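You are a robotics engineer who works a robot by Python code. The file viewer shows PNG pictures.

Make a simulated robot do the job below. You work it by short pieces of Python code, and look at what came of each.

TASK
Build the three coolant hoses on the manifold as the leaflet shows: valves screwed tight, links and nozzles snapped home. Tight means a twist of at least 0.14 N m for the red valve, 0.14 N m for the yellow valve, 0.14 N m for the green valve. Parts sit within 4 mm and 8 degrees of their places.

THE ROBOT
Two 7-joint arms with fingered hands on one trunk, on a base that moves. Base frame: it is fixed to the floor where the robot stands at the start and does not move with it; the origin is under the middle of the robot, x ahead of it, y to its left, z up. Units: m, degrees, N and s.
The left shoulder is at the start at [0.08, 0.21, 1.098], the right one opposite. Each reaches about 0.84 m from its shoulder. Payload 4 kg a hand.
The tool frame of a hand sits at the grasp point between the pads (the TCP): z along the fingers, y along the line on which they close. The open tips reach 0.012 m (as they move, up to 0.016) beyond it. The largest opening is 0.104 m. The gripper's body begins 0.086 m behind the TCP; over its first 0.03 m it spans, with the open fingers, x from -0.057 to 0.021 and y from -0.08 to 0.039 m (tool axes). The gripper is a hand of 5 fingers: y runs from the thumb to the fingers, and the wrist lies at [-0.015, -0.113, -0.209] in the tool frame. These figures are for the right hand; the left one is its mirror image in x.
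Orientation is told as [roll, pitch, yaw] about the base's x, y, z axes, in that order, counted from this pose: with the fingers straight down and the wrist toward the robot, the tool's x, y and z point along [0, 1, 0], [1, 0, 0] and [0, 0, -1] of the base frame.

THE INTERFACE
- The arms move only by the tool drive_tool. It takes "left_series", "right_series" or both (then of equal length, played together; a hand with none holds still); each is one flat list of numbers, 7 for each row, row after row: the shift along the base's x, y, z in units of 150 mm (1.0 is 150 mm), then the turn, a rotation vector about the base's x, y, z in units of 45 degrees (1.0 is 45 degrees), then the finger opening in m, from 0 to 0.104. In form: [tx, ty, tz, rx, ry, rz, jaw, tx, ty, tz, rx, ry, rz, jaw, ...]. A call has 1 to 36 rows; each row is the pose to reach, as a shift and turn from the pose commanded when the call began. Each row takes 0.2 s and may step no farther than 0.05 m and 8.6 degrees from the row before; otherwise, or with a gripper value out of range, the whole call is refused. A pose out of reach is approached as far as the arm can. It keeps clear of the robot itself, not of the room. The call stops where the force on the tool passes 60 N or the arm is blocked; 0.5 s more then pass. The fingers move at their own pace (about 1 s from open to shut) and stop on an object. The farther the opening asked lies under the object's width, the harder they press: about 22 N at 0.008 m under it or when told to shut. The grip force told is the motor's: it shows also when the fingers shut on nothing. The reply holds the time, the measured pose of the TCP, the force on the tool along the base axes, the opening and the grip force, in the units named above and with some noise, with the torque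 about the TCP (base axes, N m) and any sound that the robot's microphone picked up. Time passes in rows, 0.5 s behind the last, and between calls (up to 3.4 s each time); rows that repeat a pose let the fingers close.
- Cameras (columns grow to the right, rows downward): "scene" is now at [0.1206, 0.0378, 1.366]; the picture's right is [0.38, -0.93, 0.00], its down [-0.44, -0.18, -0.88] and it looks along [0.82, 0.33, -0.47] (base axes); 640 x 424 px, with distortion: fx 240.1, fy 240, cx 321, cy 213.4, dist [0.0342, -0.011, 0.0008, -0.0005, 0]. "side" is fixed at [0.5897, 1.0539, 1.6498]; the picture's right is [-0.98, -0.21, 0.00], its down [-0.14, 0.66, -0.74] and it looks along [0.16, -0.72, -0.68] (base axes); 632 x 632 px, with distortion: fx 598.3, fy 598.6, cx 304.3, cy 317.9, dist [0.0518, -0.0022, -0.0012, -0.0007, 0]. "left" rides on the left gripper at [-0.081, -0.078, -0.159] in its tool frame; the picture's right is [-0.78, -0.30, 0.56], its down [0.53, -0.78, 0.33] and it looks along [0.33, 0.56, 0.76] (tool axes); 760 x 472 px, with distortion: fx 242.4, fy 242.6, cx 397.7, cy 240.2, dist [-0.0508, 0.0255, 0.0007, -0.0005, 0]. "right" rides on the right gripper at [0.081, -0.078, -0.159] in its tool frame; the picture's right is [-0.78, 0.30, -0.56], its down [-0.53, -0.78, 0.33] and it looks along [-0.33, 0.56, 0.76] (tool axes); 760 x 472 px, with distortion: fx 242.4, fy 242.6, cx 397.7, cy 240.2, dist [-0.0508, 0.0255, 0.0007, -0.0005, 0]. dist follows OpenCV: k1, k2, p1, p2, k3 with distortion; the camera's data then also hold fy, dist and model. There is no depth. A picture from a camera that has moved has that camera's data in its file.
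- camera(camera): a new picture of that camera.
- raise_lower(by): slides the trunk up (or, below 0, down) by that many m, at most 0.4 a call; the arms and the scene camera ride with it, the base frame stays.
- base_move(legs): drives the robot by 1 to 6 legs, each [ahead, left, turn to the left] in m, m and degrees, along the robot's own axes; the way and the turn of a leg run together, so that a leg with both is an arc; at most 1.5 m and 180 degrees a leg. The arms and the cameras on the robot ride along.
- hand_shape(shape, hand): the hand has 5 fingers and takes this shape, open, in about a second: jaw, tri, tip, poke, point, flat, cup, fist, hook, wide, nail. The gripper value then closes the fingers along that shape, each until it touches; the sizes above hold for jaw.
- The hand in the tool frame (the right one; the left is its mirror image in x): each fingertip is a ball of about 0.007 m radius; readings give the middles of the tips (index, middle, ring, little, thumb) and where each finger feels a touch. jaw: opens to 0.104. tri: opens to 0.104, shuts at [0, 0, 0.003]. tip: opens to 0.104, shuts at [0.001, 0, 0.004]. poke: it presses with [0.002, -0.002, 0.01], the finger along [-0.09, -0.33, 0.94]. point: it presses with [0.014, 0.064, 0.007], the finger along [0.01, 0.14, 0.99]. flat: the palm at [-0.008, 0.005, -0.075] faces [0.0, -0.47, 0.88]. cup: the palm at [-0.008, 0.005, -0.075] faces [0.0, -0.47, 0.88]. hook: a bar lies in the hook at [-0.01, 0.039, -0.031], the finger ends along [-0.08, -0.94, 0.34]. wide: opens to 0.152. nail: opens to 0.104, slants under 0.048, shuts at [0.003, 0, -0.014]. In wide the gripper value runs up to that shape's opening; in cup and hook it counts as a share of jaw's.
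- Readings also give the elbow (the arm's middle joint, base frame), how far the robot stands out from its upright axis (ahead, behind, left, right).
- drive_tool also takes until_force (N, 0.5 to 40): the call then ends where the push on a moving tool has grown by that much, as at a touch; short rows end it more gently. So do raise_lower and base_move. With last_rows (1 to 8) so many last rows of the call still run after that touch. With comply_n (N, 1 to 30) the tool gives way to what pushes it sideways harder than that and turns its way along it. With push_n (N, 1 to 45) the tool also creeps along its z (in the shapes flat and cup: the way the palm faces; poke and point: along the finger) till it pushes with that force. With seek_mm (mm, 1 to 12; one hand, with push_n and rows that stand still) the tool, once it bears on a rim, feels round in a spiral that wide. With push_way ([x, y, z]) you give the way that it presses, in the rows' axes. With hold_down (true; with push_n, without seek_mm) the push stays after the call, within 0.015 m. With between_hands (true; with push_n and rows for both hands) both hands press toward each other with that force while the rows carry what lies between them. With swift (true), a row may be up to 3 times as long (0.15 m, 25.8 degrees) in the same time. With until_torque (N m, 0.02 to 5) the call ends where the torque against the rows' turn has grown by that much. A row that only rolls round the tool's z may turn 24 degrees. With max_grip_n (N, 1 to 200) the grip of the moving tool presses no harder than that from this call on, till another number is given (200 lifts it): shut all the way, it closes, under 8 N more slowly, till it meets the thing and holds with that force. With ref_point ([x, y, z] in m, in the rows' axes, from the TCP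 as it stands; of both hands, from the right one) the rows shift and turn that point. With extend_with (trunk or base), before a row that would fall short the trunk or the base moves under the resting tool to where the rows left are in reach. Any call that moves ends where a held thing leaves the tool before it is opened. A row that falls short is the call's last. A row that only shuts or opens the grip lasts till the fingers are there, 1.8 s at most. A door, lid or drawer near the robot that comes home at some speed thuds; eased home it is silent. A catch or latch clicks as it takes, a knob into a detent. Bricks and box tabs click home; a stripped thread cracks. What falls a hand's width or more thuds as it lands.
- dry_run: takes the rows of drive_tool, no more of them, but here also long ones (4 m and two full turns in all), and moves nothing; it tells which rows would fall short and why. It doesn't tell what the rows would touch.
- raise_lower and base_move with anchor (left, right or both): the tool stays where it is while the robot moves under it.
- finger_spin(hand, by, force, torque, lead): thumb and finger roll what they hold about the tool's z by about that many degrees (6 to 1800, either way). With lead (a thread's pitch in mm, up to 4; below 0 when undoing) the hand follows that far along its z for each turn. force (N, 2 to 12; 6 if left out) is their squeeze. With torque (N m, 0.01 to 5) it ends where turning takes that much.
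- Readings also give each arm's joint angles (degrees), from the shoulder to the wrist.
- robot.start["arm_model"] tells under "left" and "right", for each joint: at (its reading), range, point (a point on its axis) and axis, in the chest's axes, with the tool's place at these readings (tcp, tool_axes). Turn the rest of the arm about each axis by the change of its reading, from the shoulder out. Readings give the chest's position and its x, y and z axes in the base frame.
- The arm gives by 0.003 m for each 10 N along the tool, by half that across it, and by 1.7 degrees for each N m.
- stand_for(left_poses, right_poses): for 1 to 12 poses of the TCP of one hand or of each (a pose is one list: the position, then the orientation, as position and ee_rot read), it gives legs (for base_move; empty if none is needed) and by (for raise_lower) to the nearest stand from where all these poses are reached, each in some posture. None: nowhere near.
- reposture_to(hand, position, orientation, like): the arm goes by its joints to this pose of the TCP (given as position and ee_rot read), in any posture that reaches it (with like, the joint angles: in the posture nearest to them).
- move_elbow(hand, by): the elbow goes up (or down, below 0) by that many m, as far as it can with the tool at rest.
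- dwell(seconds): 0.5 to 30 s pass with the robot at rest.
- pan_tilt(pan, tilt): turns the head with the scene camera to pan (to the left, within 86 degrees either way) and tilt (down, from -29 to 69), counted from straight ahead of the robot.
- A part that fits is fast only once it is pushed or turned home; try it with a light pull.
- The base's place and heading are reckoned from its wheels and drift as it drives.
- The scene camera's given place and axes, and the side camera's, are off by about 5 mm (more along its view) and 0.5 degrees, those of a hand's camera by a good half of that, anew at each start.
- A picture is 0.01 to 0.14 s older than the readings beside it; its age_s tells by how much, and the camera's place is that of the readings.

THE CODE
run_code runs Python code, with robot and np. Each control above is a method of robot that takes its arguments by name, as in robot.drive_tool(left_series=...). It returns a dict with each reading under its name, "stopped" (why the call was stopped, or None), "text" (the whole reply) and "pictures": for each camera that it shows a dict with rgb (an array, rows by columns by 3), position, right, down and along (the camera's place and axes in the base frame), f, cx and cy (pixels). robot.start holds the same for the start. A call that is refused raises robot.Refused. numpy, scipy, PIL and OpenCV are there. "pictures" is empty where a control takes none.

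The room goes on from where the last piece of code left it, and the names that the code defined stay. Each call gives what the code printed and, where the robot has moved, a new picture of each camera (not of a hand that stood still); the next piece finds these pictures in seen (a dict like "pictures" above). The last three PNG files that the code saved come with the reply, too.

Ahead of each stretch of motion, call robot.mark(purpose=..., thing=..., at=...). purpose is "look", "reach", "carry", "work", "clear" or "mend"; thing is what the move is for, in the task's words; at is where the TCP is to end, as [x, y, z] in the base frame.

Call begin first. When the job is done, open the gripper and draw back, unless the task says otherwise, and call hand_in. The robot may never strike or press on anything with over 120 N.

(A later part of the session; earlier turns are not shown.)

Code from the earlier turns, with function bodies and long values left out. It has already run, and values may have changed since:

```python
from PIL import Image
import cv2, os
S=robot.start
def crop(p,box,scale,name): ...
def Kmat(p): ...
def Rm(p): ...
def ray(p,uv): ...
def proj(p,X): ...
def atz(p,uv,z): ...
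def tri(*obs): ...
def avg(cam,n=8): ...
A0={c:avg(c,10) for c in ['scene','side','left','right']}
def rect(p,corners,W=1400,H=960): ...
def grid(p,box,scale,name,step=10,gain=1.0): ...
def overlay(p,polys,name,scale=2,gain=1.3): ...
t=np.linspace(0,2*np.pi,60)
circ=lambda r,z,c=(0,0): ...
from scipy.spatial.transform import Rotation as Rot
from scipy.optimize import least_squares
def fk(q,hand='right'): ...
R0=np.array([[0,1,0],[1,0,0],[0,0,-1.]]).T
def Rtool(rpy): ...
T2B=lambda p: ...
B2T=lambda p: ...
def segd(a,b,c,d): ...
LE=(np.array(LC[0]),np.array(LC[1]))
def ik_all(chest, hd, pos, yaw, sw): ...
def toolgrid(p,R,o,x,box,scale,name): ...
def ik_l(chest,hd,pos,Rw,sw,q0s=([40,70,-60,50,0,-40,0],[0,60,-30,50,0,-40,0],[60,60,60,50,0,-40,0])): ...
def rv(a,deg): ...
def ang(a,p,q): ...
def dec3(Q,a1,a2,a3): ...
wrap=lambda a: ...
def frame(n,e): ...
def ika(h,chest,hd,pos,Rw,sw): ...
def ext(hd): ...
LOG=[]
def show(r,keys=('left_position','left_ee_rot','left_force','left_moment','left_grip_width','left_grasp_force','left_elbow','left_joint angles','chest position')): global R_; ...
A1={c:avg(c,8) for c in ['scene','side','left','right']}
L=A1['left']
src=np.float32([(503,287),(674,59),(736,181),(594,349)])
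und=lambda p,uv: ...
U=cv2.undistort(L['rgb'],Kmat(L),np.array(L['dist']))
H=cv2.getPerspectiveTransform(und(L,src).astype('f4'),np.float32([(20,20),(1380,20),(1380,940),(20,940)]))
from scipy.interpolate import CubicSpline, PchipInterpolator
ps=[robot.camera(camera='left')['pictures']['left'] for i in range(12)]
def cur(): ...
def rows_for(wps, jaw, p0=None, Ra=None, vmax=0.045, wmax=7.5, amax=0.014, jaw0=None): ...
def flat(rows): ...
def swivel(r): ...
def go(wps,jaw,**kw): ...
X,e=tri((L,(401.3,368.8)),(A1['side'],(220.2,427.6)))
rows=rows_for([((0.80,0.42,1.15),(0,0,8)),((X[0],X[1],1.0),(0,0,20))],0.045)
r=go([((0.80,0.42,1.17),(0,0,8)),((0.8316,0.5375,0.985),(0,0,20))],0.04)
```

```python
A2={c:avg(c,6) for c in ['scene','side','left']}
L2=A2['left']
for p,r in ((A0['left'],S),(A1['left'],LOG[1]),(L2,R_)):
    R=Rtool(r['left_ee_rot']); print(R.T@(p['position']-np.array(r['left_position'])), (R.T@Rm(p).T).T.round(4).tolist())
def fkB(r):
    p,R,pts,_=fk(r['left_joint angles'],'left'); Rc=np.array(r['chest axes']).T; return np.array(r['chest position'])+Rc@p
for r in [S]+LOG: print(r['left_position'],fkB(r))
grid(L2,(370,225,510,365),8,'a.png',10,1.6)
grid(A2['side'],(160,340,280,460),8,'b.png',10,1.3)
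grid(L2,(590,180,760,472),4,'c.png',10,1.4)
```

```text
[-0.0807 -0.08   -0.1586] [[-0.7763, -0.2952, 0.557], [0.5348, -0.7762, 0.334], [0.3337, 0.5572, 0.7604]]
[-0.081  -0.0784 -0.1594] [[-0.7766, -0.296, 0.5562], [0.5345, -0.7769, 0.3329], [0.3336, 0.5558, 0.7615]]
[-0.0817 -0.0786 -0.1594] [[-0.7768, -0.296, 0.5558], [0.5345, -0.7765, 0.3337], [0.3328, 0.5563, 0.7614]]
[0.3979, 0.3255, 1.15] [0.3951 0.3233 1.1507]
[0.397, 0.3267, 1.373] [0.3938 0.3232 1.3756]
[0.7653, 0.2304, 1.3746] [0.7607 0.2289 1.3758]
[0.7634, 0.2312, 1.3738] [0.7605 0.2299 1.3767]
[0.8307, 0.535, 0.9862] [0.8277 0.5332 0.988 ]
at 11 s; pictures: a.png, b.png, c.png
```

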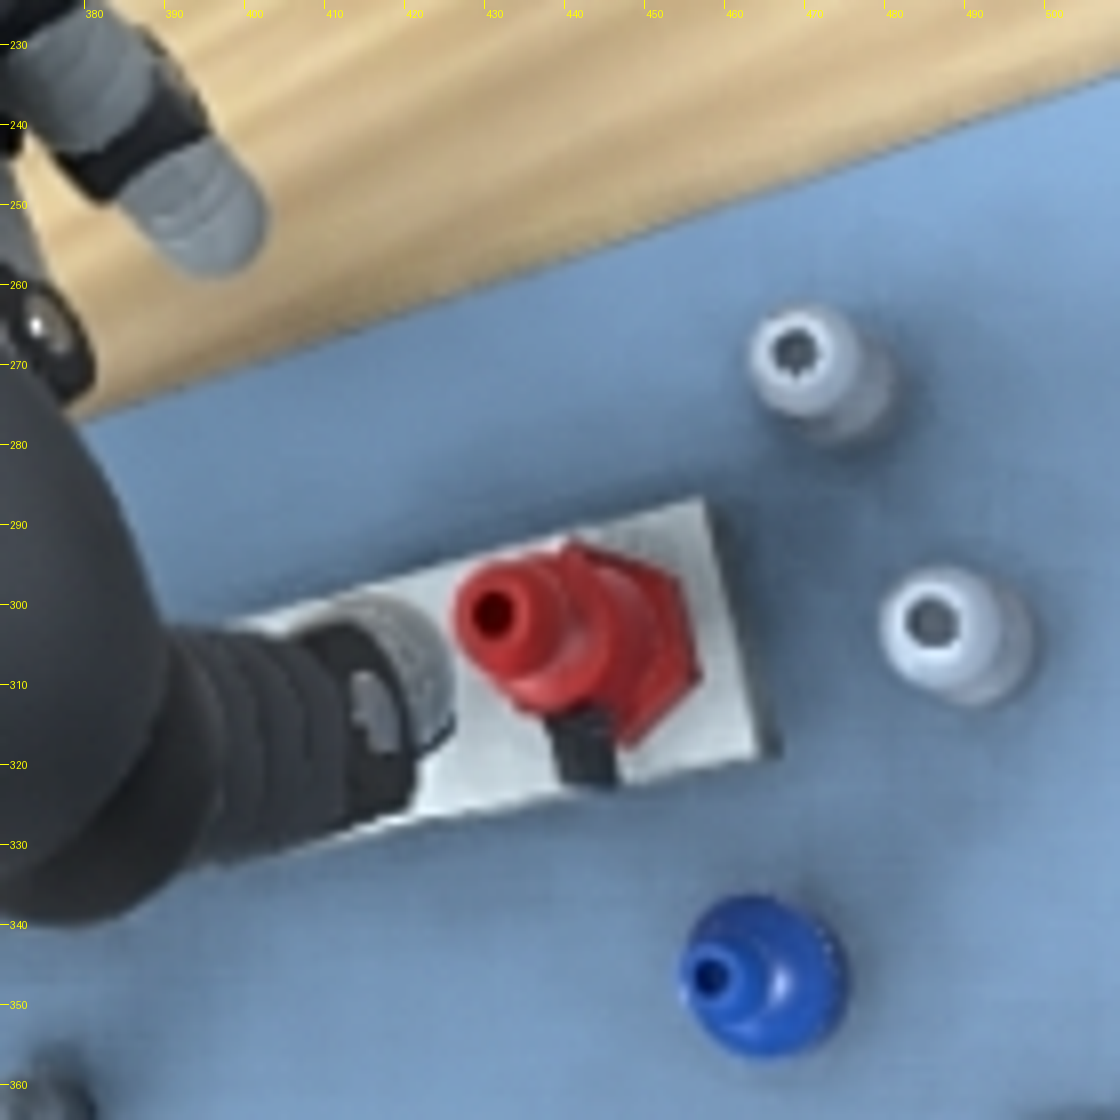

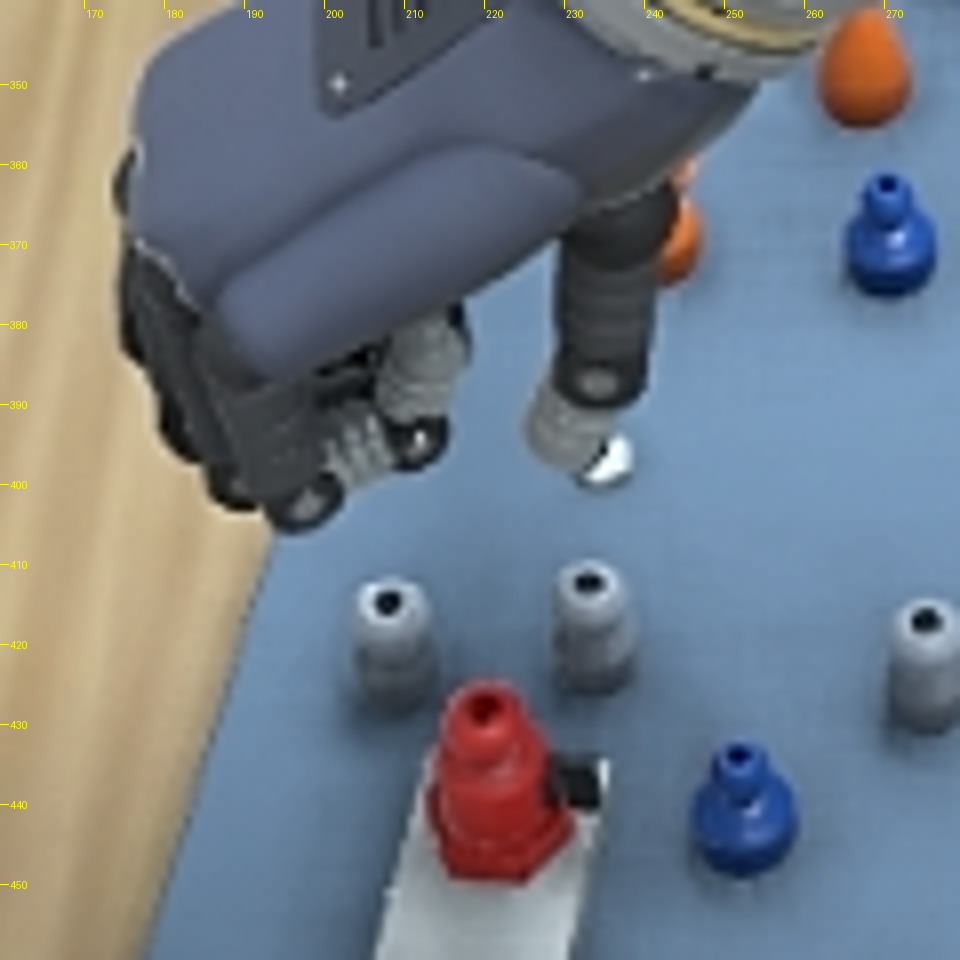

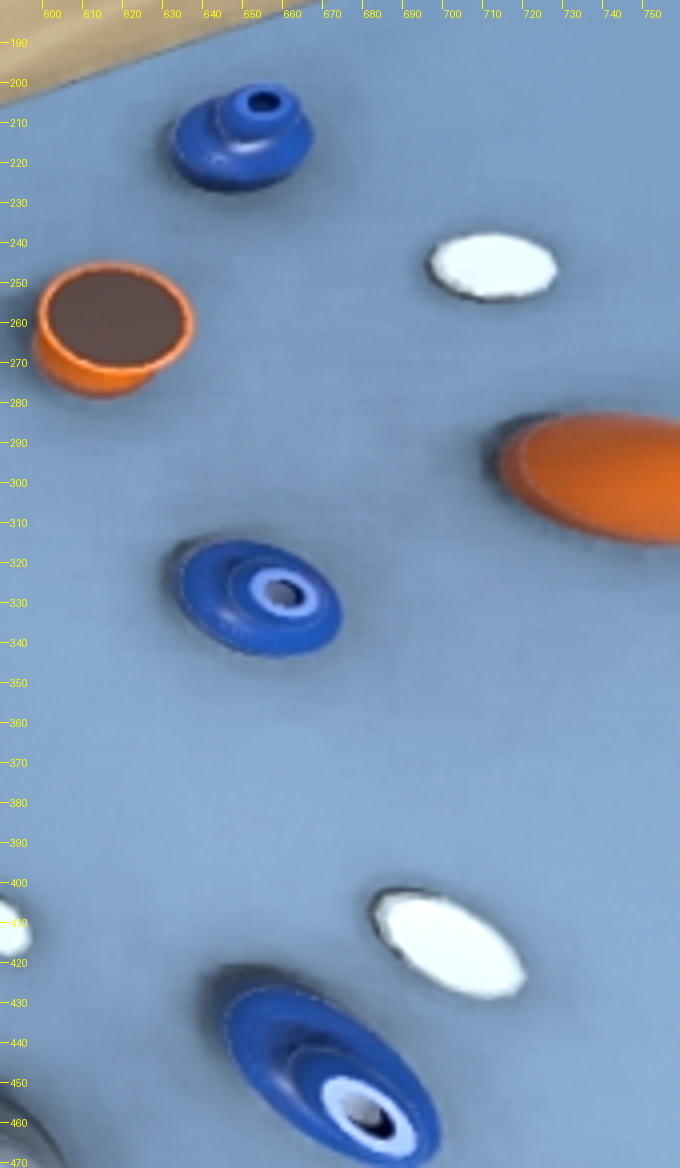

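```python
from scipy import ndimage as ndi
def blob(p,uv,rad,pol,chan=None,frac=0.5):
    # centroid of the bright (pol=1) or dark (pol=-1) blob near uv
    a=p.get('f32',p['rgb']).astype('f4'); g=a.mean(2) if chan is None else (a.max(2) if chan=='max' else a[...,chan])
    k=6; n=int(rad*1.0+2); x0,y0=uv
    xs=x0+np.arange(-n*k,n*k+1)/k; ys=y0+np.arange(-n*k,n*k+1)/k; Xg,Yg=np.meshgrid(xs,ys)
    if xs[0]<0 or ys[0]<0 or xs[-1]>g.shape[1]-1 or ys[-1]>g.shape[0]-1: return None
    w=cv2.remap(g,Xg.astype('f4'),Yg.astype('f4'),cv2.INTER_CUBIC)*pol
    rr=np.hypot(Xg-x0,Yg-y0); ws=ndi.gaussian_filter(w,k*rad*0.2); i=np.unravel_index(np.argmax(np.where(rr<rad*0.7,ws,-1e9)),w.shape)
    rr=np.hypot(Xg-Xg[i],Yg-Yg[i]); bg=np.percentile(w[(rr>rad*.6)&(rr<rad*1.1)],50 if pol>0 else 55)
    pk=np.percentile(w[rr<max(rad*.2,.4)],50); m=w>bg+frac*(pk-bg); lab,_=ndi.label(m)
    if lab[i]==0: return None
    m=lab==lab[i]
    if m[0].any() or m[-1].any() or m[:,0].any() or m[:,-1].any(): return None
    return np.array([Xg[m].mean(),Yg[m].mean()]),np.sqrt(m.sum()/np.pi)/k,pk-bg
SD=A0['side']
dz=0.864
disc_uv=[(247.3,346.5),(304.5,351),(343,354),(301,375.3),(341,378.5),(235,397),(297,402),(293,431.5),(337,435),(288.5,463.3),(334.3,467.6),(283.5,499),(331.6,503.7),(277.7,538.6),(329,543.7)]
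top_uv=dict(b1=(225,343.8),b2=(280,326.3),b3=(270.5,362.5),b4=(309.5,377.5),b5=(252,433.6),b6=(168.2,532),b7=(300,544.8),g1=(208,414.8),g2=(233,412.3),g3=(275.3,417),g4=(317.3,401),g5=(339,409.5),g6=(279.5,468.6),g7=(242,508.6),red=(220.1,427.7),green=(209.6,467.8),yellow=(198,513.3),hr=(217.8,251),hy=(218.9,230.8),hg=(220,212))
FX={}; OB=[]
for i,uv in enumerate(disc_uv):
    b=blob(SD,uv,7,1,0); FX['d%d'%i]=atz(SD,b[0],dz); OB.append(('side',SD,'d%d'%i,b[0]))
for k,uv in top_uv.items():
    b=blob(SD,uv,4.5 if k[0]=='h' else 3,-1,'max')
    z=0.916 if k in('red','green','yellow') else 0.903 if k[0]=='h' else 0.888
    u_=b[0] if b is not None and np.linalg.norm(b[0]-uv)<1 else np.array(uv)
    FX[k]=atz(SD,u_,z); OB.append(('side',SD,k,u_)); print(k,None if b is None else (b[0]-uv).round(1),end='; ')
def draw(p,pts,name,box=None,scale=3,gain=1.4):
    box=box or (0,0,p['rgb'].shape[1],p['rgb'].shape[0]); im=np.array(grid(p,box,scale,None,20,gain))
    for k,uv in pts.items():
        q=tuple(int(round(x)) for x in (np.array(uv)-box[:2]+.5)*scale-.5)
        cv2.drawMarker(im,q,(0,255,0),cv2.MARKER_CROSS,9,1); cv2.putText(im,k,(q[0]+8,q[1]-8),0,0.4,(255,255,0),1)
    Image.fromarray(im).save(name)
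draw(L2,{k:proj(L2,X) for k,X in FX.items() if k[0]!='h'},'a.png',(320,180,760,472),3.4)
draw(L,{k:proj(L,X) for k,X in FX.items()},'b.png',(350,160,570,472),4)
draw(A1['scene'],{k:proj(A1['scene'],X) for k,X in FX.items()},'c.png',(90,300,280,424),7)
```

```text
b1 [-0.6 -0.6]; b2 [-0.3 -0.5]; b3 [-0.1 -0. ]; b4 [-0.3 -0.5]; b5 [-0.2  0.3]; b6 [-0.3 -0.1]; b7 [-0.  0.]; g1 [0.1 0. ]; g2 [0.1 0.1]; g3 [-0.   0.1]; g4 [-0.2 -0.3]; g5 [-0.3 -0.3]; g6 [-0.  0.]; g7 [-0.1 -0. ]; red [-0.1  0. ]; green [ 0.1 -0. ]; yellow [0.2 0.1]; hr [-0.2  0.1]; hy [-0.  -0.1]; hg [-0.  0.];
at 11 s; pictures: a.png, b.png, c.png
```

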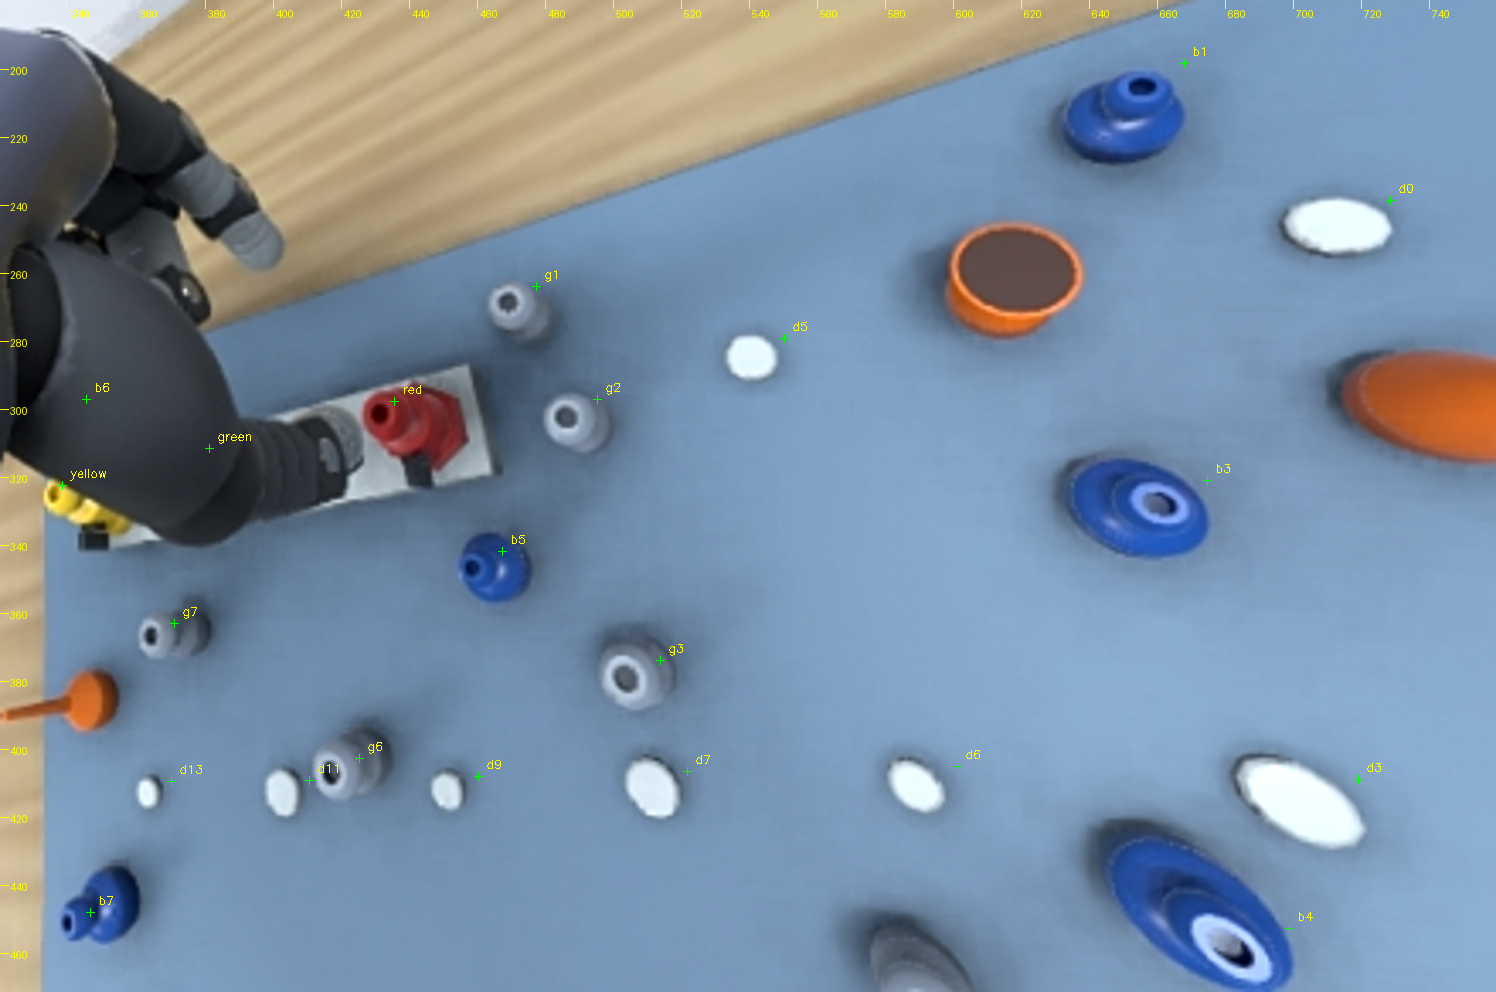

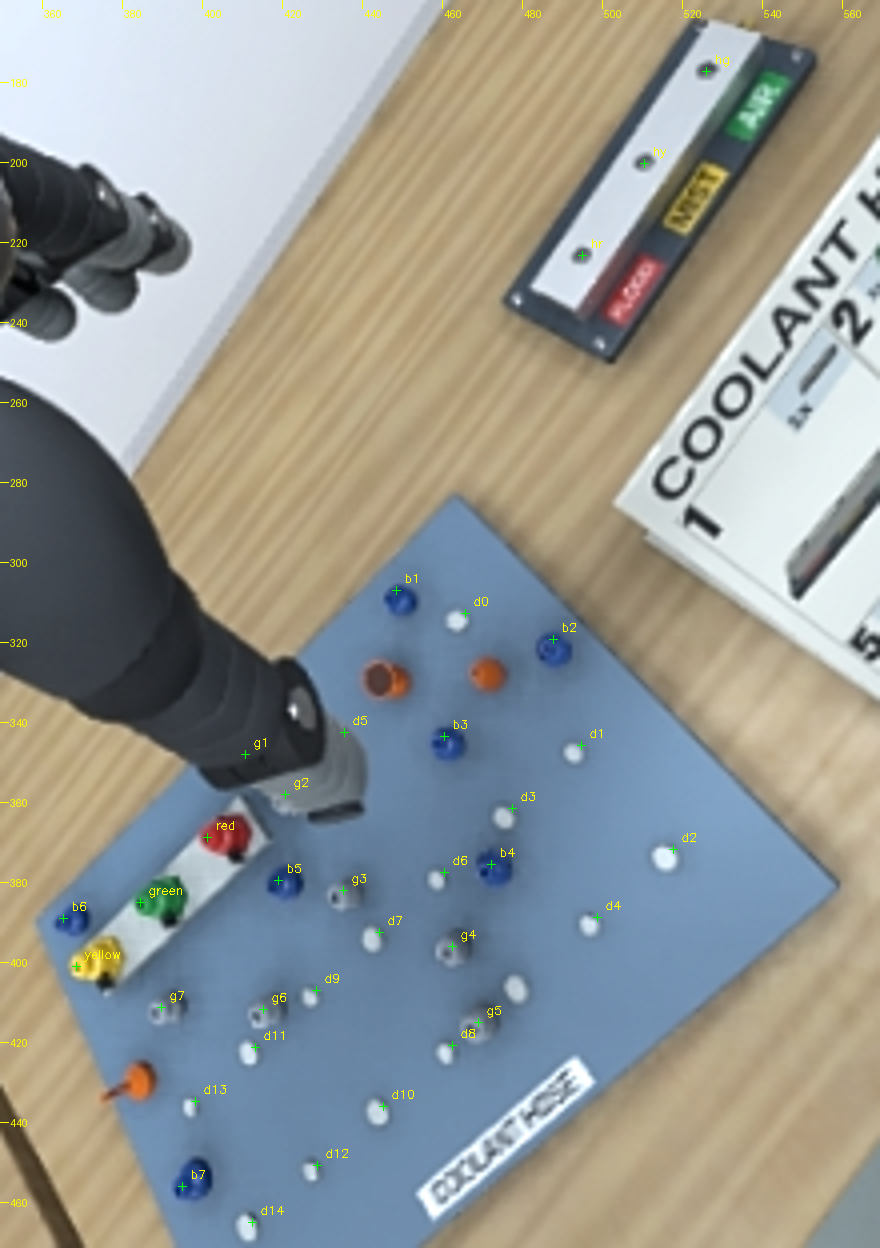

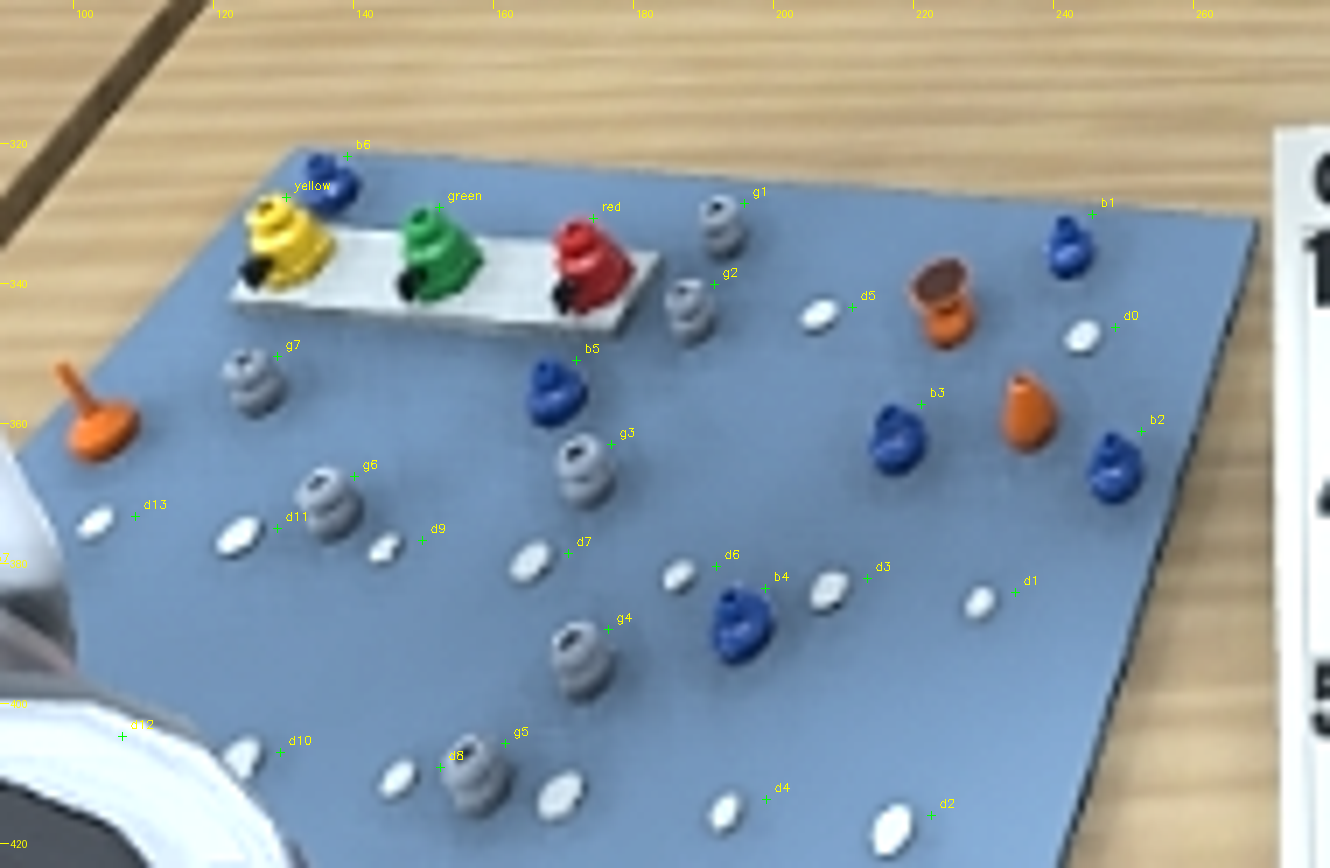

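```python
def addobs(cam,p,d,box,scale,rd,rh,refine=True):
    for k,q in d.items():
        uv=np.array(box)+(np.array(q)+.5)/scale-.5
        b=None
        if refine:
            rad=(rd(uv) if k[0]=='d' else rh(uv)); b=blob(p,uv,rad,1 if k[0]=='d' else -1,0 if k[0]=='d' else 'max')
        if b is not None and np.linalg.norm(b[0]-uv)<1.0: uv=b[0]
        else: print('manual',k,end='; ')
        OB.append((cam,p,k,uv))
OB=[o for o in OB if o[0]=='side']
addobs('left',L2,dict(b1=(1142,87),d0=(1337,226),d5=(752,357),g1=(508,302),g2=(567,417),red=(379,413),yellow=(54,495),b5=(471,568),b3=(1160,504),g3=(626,678),g7=(151,636),g6=(331,772),d13=(149,792),d11=(283,793),d9=(448,790),d7=(653,787),d6=(917,785),d3=(1301,801),b7=(67,922)),(320,180),3.4,lambda uv:26 if uv[0]>650 else 14,lambda uv:7 if uv[0]>600 else 5)
addobs('left',L,dict(d0=(456,621),d1=(573,753),d3=(503,818),d2=(665,858),d6=(436,880),d4=(589,924),d7=(372,938),d9=(310,997),d11=(248,1053),d8=(445,1053),d13=(190,1107),d10=(377,1112),d12=(311,1171),hr=(581,255),hy=(643,162),hg=(706,70)),(350,160),4,lambda uv:5.5,lambda uv:4.5)
addobs('scene',A1['scene'],dict(d0=(1082,336),d5=(819,314),d13=(95,522),d11=(238,536),d9=(384,548),d7=(530,562),d6=(678,575),d3=(828,590),d1=(980,602),d8=(398,778),d4=(724,812),d2=(892,829),g1=(716,204),g2=(684,289),g7=(239,358),g6=(318,477),g3=(574,453),g4=(570,638),g5=(463,747),red=(571,227),yellow=(265,205),green=(421,215)),(90,300),7,lambda uv:5.5,lambda uv:2.2)
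addobs('right',A1['right'],dict(hr=(192,232),hy=(230.5,237),hg=(266,241)),(0,0),1,None,lambda uv:5.5)
CAL={c:np.zeros(6) for c in ('left','side','scene','right')}
def fix(p,cam,d=None):
    d=CAL[cam] if d is None else d; R=Rm(p); q=dict(p); q['position']=np.array(p['position'])+R.T@d[:3]
    R2=Rot.from_rotvec(d[3:]).as_matrix()@R; q['right'],q['down'],q['along']=R2; return q
def pj(p,X):
    c=(np.atleast_2d(X)-p['position'])@np.array([p['right'],p['down'],p['along']]).T
    x=c[:,0]/c[:,2];y=c[:,1]/c[:,2];k1,k2,p1,p2,k3=p['dist'];r2=x*x+y*y;f=1+k1*r2+k2*r2*r2
    return np.c_[(x*f+2*p1*x*y+p2*(r2+2*x*x))*p['f']+p['cx'],(y*f+p1*(r2+2*y*y)+2*p2*x*y)*p['fy']+p['cy']]
# nominal mount of the left camera in the tool frame
MT=np.array([-0.0811,-0.0786,-0.1592]); MR=np.array([[-0.7766,-0.2958,0.5563],[0.5346,-0.7766,0.3335],[0.3333,0.5564,0.7612]]); u_,_,v_=np.linalg.svd(MR); MR=u_@v_
def toolpose(p):
    R=Rm(p).T@MR; return np.array(p['position'])-R@MT,R
TOOLOBS=[]   # (picture, point in tool frame, uv, sigma px)
def ba(verbose=True):
    keys=sorted({o[2] for o in OB}); cams=list(CAL); views={}
    for o in OB: views.setdefault(id(o[1]),[o[0],o[1],[],[]]); views[id(o[1])][2].append(keys.index(o[2])); views[id(o[1])][3].append(o[3])
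    grp=[[i for i,k in enumerate(keys) if t_(k)] for t_ in (lambda k:k[0]=='d',lambda k:k[0]=='b' and k[1].isdigit(),lambda k:k[0]=='g' and k[1].isdigit(),lambda k:k in('red','green','yellow'),lambda k:k in('hr','hy','hg'))]
    sig=dict(left=[.003]*3+[.005]*3,right=[.004]*3+[.006]*3,scene=[.007]*3+[.01]*3,side=[.012]*3+[.015]*3)
    def res(x):
        X=x[24:].reshape(-1,3); out=[]
        C={c:x[6*i:6*i+6] for i,c in enumerate(cams)}
        for c,p,ii,uv in views.values(): out.append((pj(fix(p,c,C[c]),X[ii])-np.array(uv)).ravel()/0.25)
        for p,pt,uv,s in TOOLOBS:
            o,R=toolpose(p); out.append((pj(fix(p,'left',C['left']),o+R@pt)[0]-uv)/s)
        for c in cams: out.append(C[c]/sig[c])
        for g in grp: out.append((X[g,2]-X[g,2].mean())/0.0004)
        return np.concatenate(out)
    x0=np.r_[np.concatenate([CAL[c] for c in cams]),np.concatenate([FX[k] for k in keys])]
    s=least_squares(res,x0,loss='soft_l1',f_scale=2,x_scale=0.001)
    for i,c in enumerate(cams): CAL[c]=s.x[6*i:6*i+6]
    for i,k in enumerate(keys): FX[k]=s.x[24+3*i:27+3*i]
    cov=np.linalg.inv(s.jac.T@s.jac); sd_=np.sqrt(np.diag(cov))
    if verbose:
        for i,c in enumerate(cams): print(c,(CAL[c][:3]*1000).round(1),np.degrees(CAL[c][3:]).round(2),'+-',(sd_[6*i:6*i+3]*1000).round(1))
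        for c,p,ii,uv in views.values():
            e=np.linalg.norm(pj(fix(p,c),np.array([FX[keys[i]] for i in ii]))-np.array(uv),axis=1); print(c,len(ii),'rms %.2f max %.2f %s'%(np.sqrt((e**2).mean()),e.max(),keys[ii[e.argmax()]]))
        for k in keys:
            if k[0]!='d' or k=='d0': print(k,FX[k],(sd_[24+3*keys.index(k):27+3*keys.index(k)]*1000).round(1))
ba()
o,R=toolpose(L2); print('tool',o); 
print('tips',pj(fix(L2,'left'),[o+R@np.array(t_) for t_ in ([0,0.0272,0.004],[-0.0003,-0.0276,0.003])]), pj(L2,[o+R@np.array(t_) for t_ in ([0,0.0272,0.004],[-0.0003,-0.0276,0.003])]))
```

```text
manual yellow; manual d2; manual yellow; manual hg; left [ 0.8 -0.1 -4.4] [ 0.29 -0.14 -0.3 ] +- [2.4 1.8 2.8]
side [-0.2  1.5 -5.6] [-0.07 -0.36  0.15] +- [3.5 3.4 2.9]
scene [ 1.7 -2.5 -0.5] [0.05 0.04 0.11] +- [3.1 4.1 3.2]
right [-1.8 -1.6  9.7] [-0.27 -0.17  0.13] +- [3.5 3.3 5. ]
side 35 rms 0.08 max 0.23 hg
left 19 rms 0.05 max 0.17 yellow
left 16 rms 0.18 max 0.40 hg
scene 22 rms 0.13 max 0.25 g1
right 3 rms 0.46 max 0.70 hg
b1 [0.8828 0.3441 0.8951] [1.7 2.3 3.2]
b2 [0.7974 0.2783 0.8951] [1.8 2.3 3.2]
b3 [0.7908 0.3719 0.895 ] [1.6 2.  3.2]
b4 [0.7183 0.3906 0.8951] [1.6 2.1 3.2]
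b5 [0.7812 0.5245 0.8951] [1.5 2.  3.2]
b6 [0.8469 0.702  0.8951] [1.8 2.3 3.2]
b7 [0.6702 0.6828 0.895 ] [1.5 1.9 3.1]
d0 [0.849  0.3204 0.8721] [1.8 2.2 3.2]
g1 [0.8592 0.5032 0.8949] [1.7 2.2 3.2]
g2 [0.8215 0.4906 0.8951] [1.6 2.1 3.2]
g3 [0.7535 0.4855 0.8951] [1.5 2.  3.2]
g4 [0.6953 0.4384 0.8951] [1.5 1.9 3.2]
g5 [0.658  0.4481 0.895 ] [1.4 1.9 3.2]
g6 [0.7245 0.5758 0.895 ] [1.5 1.9 3.2]
g7 [0.76   0.6487 0.895 ] [1.6 2.  3.2]
green [0.8177 0.6099 0.918 ] [1.6 2.1 3.2]
hg [ 1.0187 -0.0527  0.9043] [2.7 2.7 3.4]
hr [0.9768 0.0937 0.9048] [2.4 2.6 3.3]
hy [0.9975 0.0218 0.9049] [2.5 2.6 3.3]
red [0.8253 0.54   0.9181] [1.6 2.1 3.1]
yellow [0.8096 0.6799 0.9179] [1.7 2.1 3.1]
tool [0.8309 0.5343 0.9863]
tips [[392.3768 256.7428]
 [412.7682 314.927 ]] [[393.667  258.2367]
 [414.4023 318.1174]]
at 11 s; pictures: none, as the robot has not moved
```

```python
def edgepts(p,c,r,a0,a1,n=16,w=3.0):
    a=p.get('f32',p['rgb']).astype('f4'); pts=[]
    for th in np.radians(np.linspace(a0,a1,n)):
        rs=np.linspace(r-w,r+w,61); xs=c[0]+rs*np.cos(th); ys=c[1]+rs*np.sin(th)
        v=cv2.remap(a,xs[None].astype('f4'),ys[None].astype('f4'),cv2.INTER_CUBIC)[0]
        g=np.linalg.norm(ndi.gaussian_filter1d(v,4,axis=0,order=1),axis=1); i=np.argmax(g); pts.append((xs[i],ys[i]))
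    return np.array(pts)
def spherefit(p,pts,c):
    rays=np.array([ray(p,q)[1] for q in pts]); 
    f=lambda x:(np.arccos(rays@ray(p,x[:2])[1])-x[2])*p['f']
    s=least_squares(f,[c[0],c[1],0.035],loss='soft_l1',f_scale=.3); return s.x,np.abs(s.fun).mean()
ims=[]
TIPS=[]
for nm,p,c,r,a0,a1,pt in [('idx2',L2,(395.3,251.3),8,-40,130,(0,0.0272,0.004)),('thb2',L2,(416.3,309),10,-110,25,(-0.0003,-0.0276,0.003)),
                       ('idx1',L,(390,221),7,-50,110,(-0.0056,0.0575,0.003)),('mid1',L,(376.5,230.5),6.7,-10,130,(0.0111,0.0587,0.0042)),('ring1',L,(361.5,238),6.3,-20,140,(0.028,0.0600,-0.0002)),('thb1',L,(429,353),12,-80,30,(-0.0004,-0.0585,0.0025))]:
    pts=edgepts(p,c,r,a0,a1); x,e=spherefit(p,pts,c); o,R=toolpose(p); X=o+R@np.array(pt); q=fix(p,'left')
    print(nm,x[:2].round(2),'radius mm %.2f'%(1000*np.sin(x[2])*np.linalg.norm(X-q['position'])),'fit %.2f'%e,'pred',pj(q,X)[0].round(2),'diff',(x[:2]-pj(q,X)[0]).round(2))
    TIPS.append((p,np.array(pt),x[:2]))
    box=(int(c[0])-22,int(c[1])-22,int(c[0])+22,int(c[1])+22); im=np.array(grid(p,box,10,None,10,1.7))
    for u in pts: cv2.circle(im,tuple(int(v) for v in (u-box[:2]+.5)*10),2,(0,255,0),-1)
    cv2.circle(im,tuple(int(v) for v in (pj(q,X)[0]-box[:2]+.5)*10),3,(255,0,0),-1); cv2.circle(im,tuple(int(v) for v in (x[:2]-box[:2]+.5)*10),3,(255,255,0),-1); ims.append(im)
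Image.fromarray(np.vstack([np.hstack(ims[:3]),np.hstack(ims[3:])])).save('a.png')
o,R=toolpose(L2); print('side thumb pred',pj(fix(SD,'side'),o+R@np.array([-0.0003,-0.0276,0.003])))
```

```text
idx2 [396.15 252.16] radius mm 6.26 fit 0.20 pred [392.38 256.74] diff [ 3.78 -4.59]
thb2 [415.14 309.49] radius mm 8.78 fit 0.68 pred [412.77 314.93] diff [ 2.37 -5.44]
idx1 [390.28 221.4 ] radius mm 6.49 fit 0.10 pred [387.04 227.2 ] diff [ 3.24 -5.79]
mid1 [377.16 231.02] radius mm 6.79 fit 0.10 pred [374.39 236.26] diff [ 2.77 -5.24]
ring1 [361.77 238.19] radius mm 6.82 fit 0.13 pred [358.55 243.04] diff [ 3.21 -4.84]
thb1 [428.26 352.27] radius mm 9.10 fit 0.12 pred [427.38 356.72] diff [ 0.88 -4.45]
side thumb pred [[232.6493 394.0018]]
at 11 s; pictures: a.png
```

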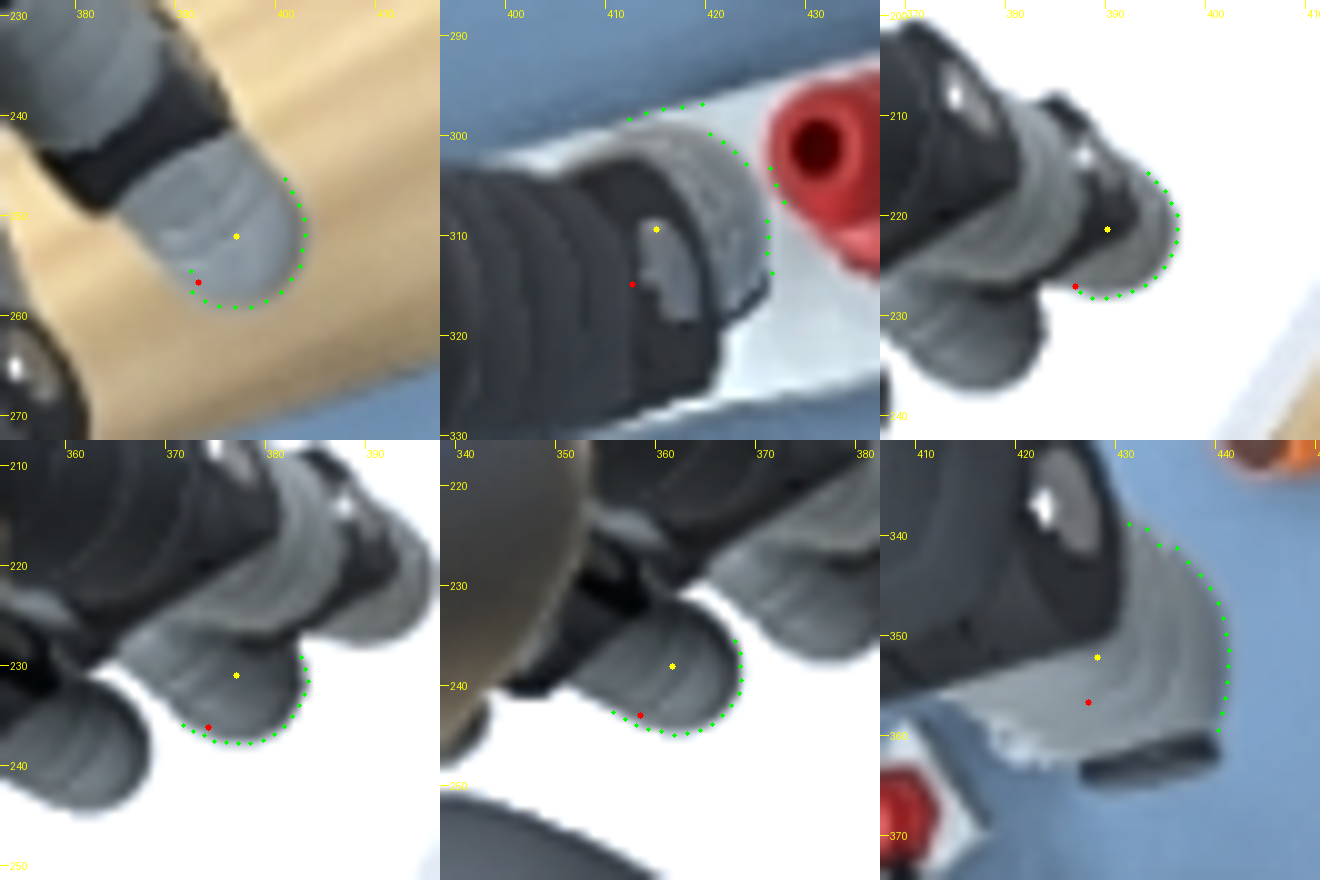

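```python
TOOLOBS=[(p,pt,uv,s) for (p,pt,uv),s in zip(TIPS,(0.7,1.5,0.6,0.6,0.6,1.2))]
ba()
for p,pt,uv,s in TOOLOBS:
    o,R=toolpose(p); print((uv-pj(fix(p,'left'),o+R@pt)[0]).round(2),end=' ')
o,R=toolpose(L2); print('side thumb pred',pj(fix(SD,'side'),o+R@np.array([-0.0003,-0.0276,0.003])))
def rings(p,top,prof,box,scale,gain=1.5,axis=(0,0,1)):
    im=np.array(grid(p,box,scale,None,10,gain)); a=np.array(axis,float); e1=np.cross(a,[0,1,0.01]); e1/=np.linalg.norm(e1); e2=np.cross(a,e1)
    for dz_,r in prof:
        uv=(pj(p,top+a*dz_+r*(np.cos(t)[:,None]*e1+np.sin(t)[:,None]*e2))-box[:2]+.5)*scale-.5
        cv2.polylines(im,[np.round(uv*16).astype(np.int32)],False,(0,255,0),1,cv2.LINE_AA,4)
    return im
def around(p,X,h): 
    c=pj(p,X)[0]; return (int(c[0])-h,int(c[1])-h,int(c[0])+h,int(c[1])+h)
prof=[(0,.003),(-.0055,.0078),(-.015,.011),(-.03,.011),(-.039,.0145)]
q1=fix(L2,'left'); q2=fix(SD,'side')
ims=[rings(q,FX[k],prof,around(q,FX[k]-[0,0,.018],h),600/2/h) for q,k,h in ((q1,'red',25),(q2,'yellow',20))]
q3=fix(A0['scene'],'scene')
Image.fromarray(np.hstack(ims)).save('a.png')
ims=[rings(q,FX[k],pr_,around(q,FX[k]-[0,0,.012],h),400/2/h) for q,k,h,pr_ in ((q1,'b7',20,[(0,.002),(-.004,.0055),(-.018,.0108),(-.025,.009)]),(q1,'g7',20,[(0,.003),(-.0055,.0078),(-.018,.0088),(-.025,.008)]),(q2,'b7',16,[(0,.002),(-.004,.0055),(-.018,.0108),(-.025,.009)]),(q2,'g7',16,[(0,.003),(-.0055,.0078),(-.018,.0088),(-.025,.008)]))]
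Image.fromarray(np.vstack([np.hstack(ims[:2]),np.hstack(ims[2:])])).save('b.png')
```

```text
left [-2.2  3.8 -2.7] [ 0.45 -0.15  0.04] +- [0.6 0.3 1.3]
side [ 5.9  5.3 -5.3] [-0.11 -0.08  0.38] +- [3.  2.6 1.9]
scene [-1.4 -1.5  1.4] [0.05 0.31 0.33] +- [2.7 3.5 2.9]
right [-4.1 -2.2  7.6] [-0.41  0.    0.2 ] +- [3.6 3.3 4.4]
side 35 rms 0.10 max 0.28 hg
left 19 rms 0.06 max 0.21 yellow
left 16 rms 0.20 max 0.45 hg
scene 22 rms 0.14 max 0.27 g1
right 3 rms 0.52 max 0.81 hg
b1 [0.8806 0.3483 0.8944] [1.  0.9 1.3]
b2 [0.7958 0.282  0.8943] [1.2 1.2 1.3]
b3 [0.7885 0.3756 0.8944] [0.8 0.8 1.3]
b4 [0.7161 0.3937 0.8943] [0.9 1.1 1.3]
b5 [0.7779 0.5278 0.8945] [0.6 0.8 1.3]
b6 [0.8424 0.7052 0.8943] [0.7 1.1 1.3]
b7 [0.6663 0.6848 0.8942] [0.5 1.  1.2]
d0 [0.847  0.3244 0.8716] [1.  0.8 1.3]
g1 [0.8559 0.5071 0.8944] [0.7 0.8 1.3]
g2 [0.8184 0.4943 0.8945] [0.6 0.8 1.3]
g3 [0.7506 0.4888 0.8945] [0.6 0.8 1.3]
g4 [0.6928 0.4414 0.8945] [0.7 0.9 1.3]
g5 [0.6556 0.4508 0.8944] [0.7 1.  1.3]
g6 [0.7211 0.5786 0.8944] [0.5 0.9 1.2]
g7 [0.7561 0.6515 0.8943] [0.5 0.9 1.2]
green [0.8138 0.6131 0.9173] [0.6 1.  1.3]
hg [ 1.0188 -0.0471  0.9038] [2.1 1.2 1.6]
hr [0.976  0.0992 0.9043] [1.7 1.1 1.6]
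hy [0.9971 0.0273 0.9044] [1.9 1.1 1.6]
red [0.8218 0.5436 0.9175] [0.6 0.8 1.2]
yellow [0.8053 0.6829 0.9171] [0.5 1.  1.2]
[0.61 0.45] [-1.19 -0.35] [ 0.14 -0.76] [-0.08 -0.33] [0.57 0.05] [-2.98  0.59] side thumb pred [[231.1283 391.4403]]
at 11 s; pictures: a.png, b.png
```

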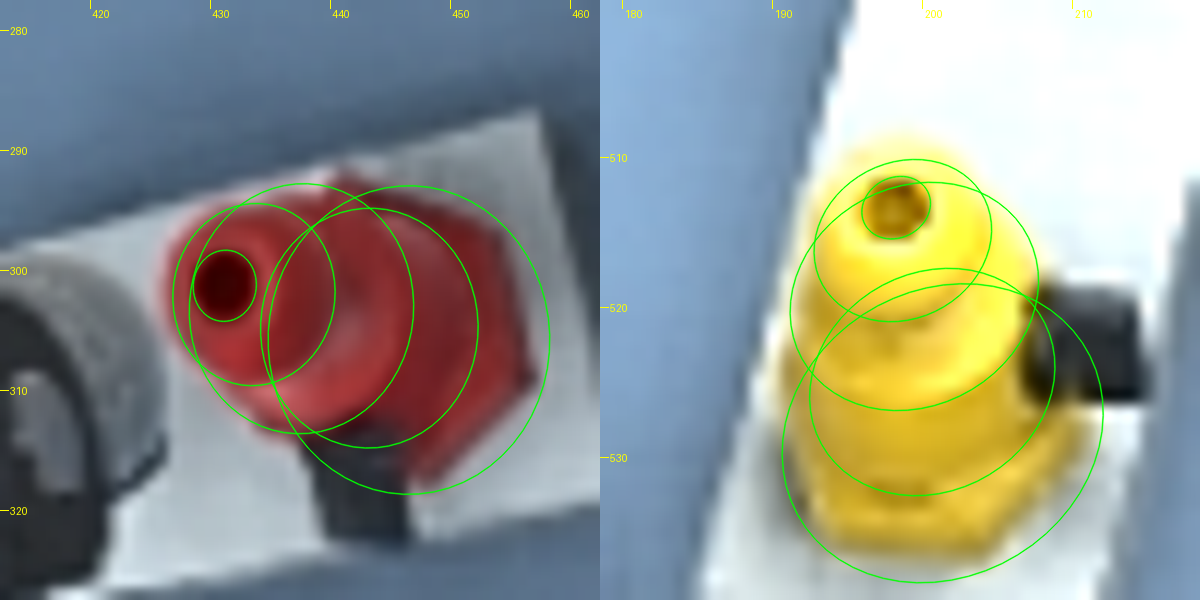

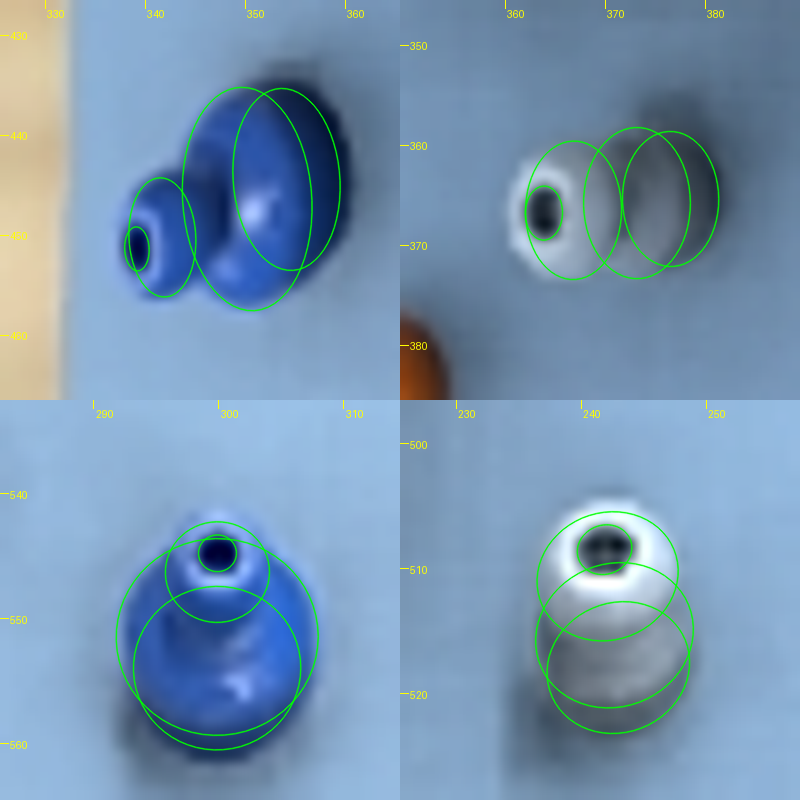

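```python
def snap(cam='left'): return robot.camera(camera=cam)['pictures'][cam]
def cur(): return toolpose(snap())
def rpy(R): return Rot.from_matrix(R@R0.T).as_euler('xyz',degrees=True)
def tview(p,pts=(),h=45,scale=10,gain=1.6,c=(405,285)):
    # hand camera crop around the pinch, with tool-frame points marked
    q=fix(p,'left'); o,R=toolpose(p); box=(c[0]-h,c[1]-h,c[0]+h,c[1]+h); im=np.array(grid(p,box,scale,None,10,gain))
    for X in pts:
        uv=(pj(q,X)[0]-box[:2]+.5)*scale-.5; cv2.drawMarker(im,tuple(int(round(v)) for v in uv),(0,255,0),cv2.MARKER_CROSS,12,1)
    return im
X=FX['red']
r=go([((X[0],X[1],0.955),(0,0,20)),((X[0],X[1],X[2]-0.002),(0,0,20))],0.036,vmax=0.025,amax=0.01)
L3=avg('left',5); o,R=toolpose(L3); print(o,rpy(R),r['left_fingertips'])
Image.fromarray(tview(L3,[X,o+R@[0,0,0.0035]])).save('a.png')
S3=avg('side',5); grid(S3,(185,390,265,470),11,'b.png',10,1.3)
```

```text
6 rows
t 12.9 stopped: None | position=[0.8204, 0.545, 0.9151] ee_rot=[-0.1, -0.2, 20.0] force=[-0.6, -0.4, -0.1] moment=[0.0, -0.02, 0.0] grip_width=0.0364 grasp_force=0.0 elbow=[0.4387, 0.3747, 1.1006] joint angles=[92.6, 44.0, -58.7, 65.9, 44.3, -55.4, -12.8] chest position=[0.3158, -0.013, 1.322]
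    ["left joints allow a turn about the tool's z of: [60.0, -130.0]"]
    swivel 139 d 0.484 forearm-leaflet 0.334
[0.8199 0.5449 0.9151] [-0.0103 -0.0972 20.0075] [[-0.0001, 0.0246, 0.0039], [0.0095, -0.0043, -0.0468], [0.0252, -0.0065, -0.0551], [0.0367, -0.0087, -0.061], [-0.0007, -0.0245, 0.0029]]
at 13 s; pictures: scene, left, side, a.png, b.png
```

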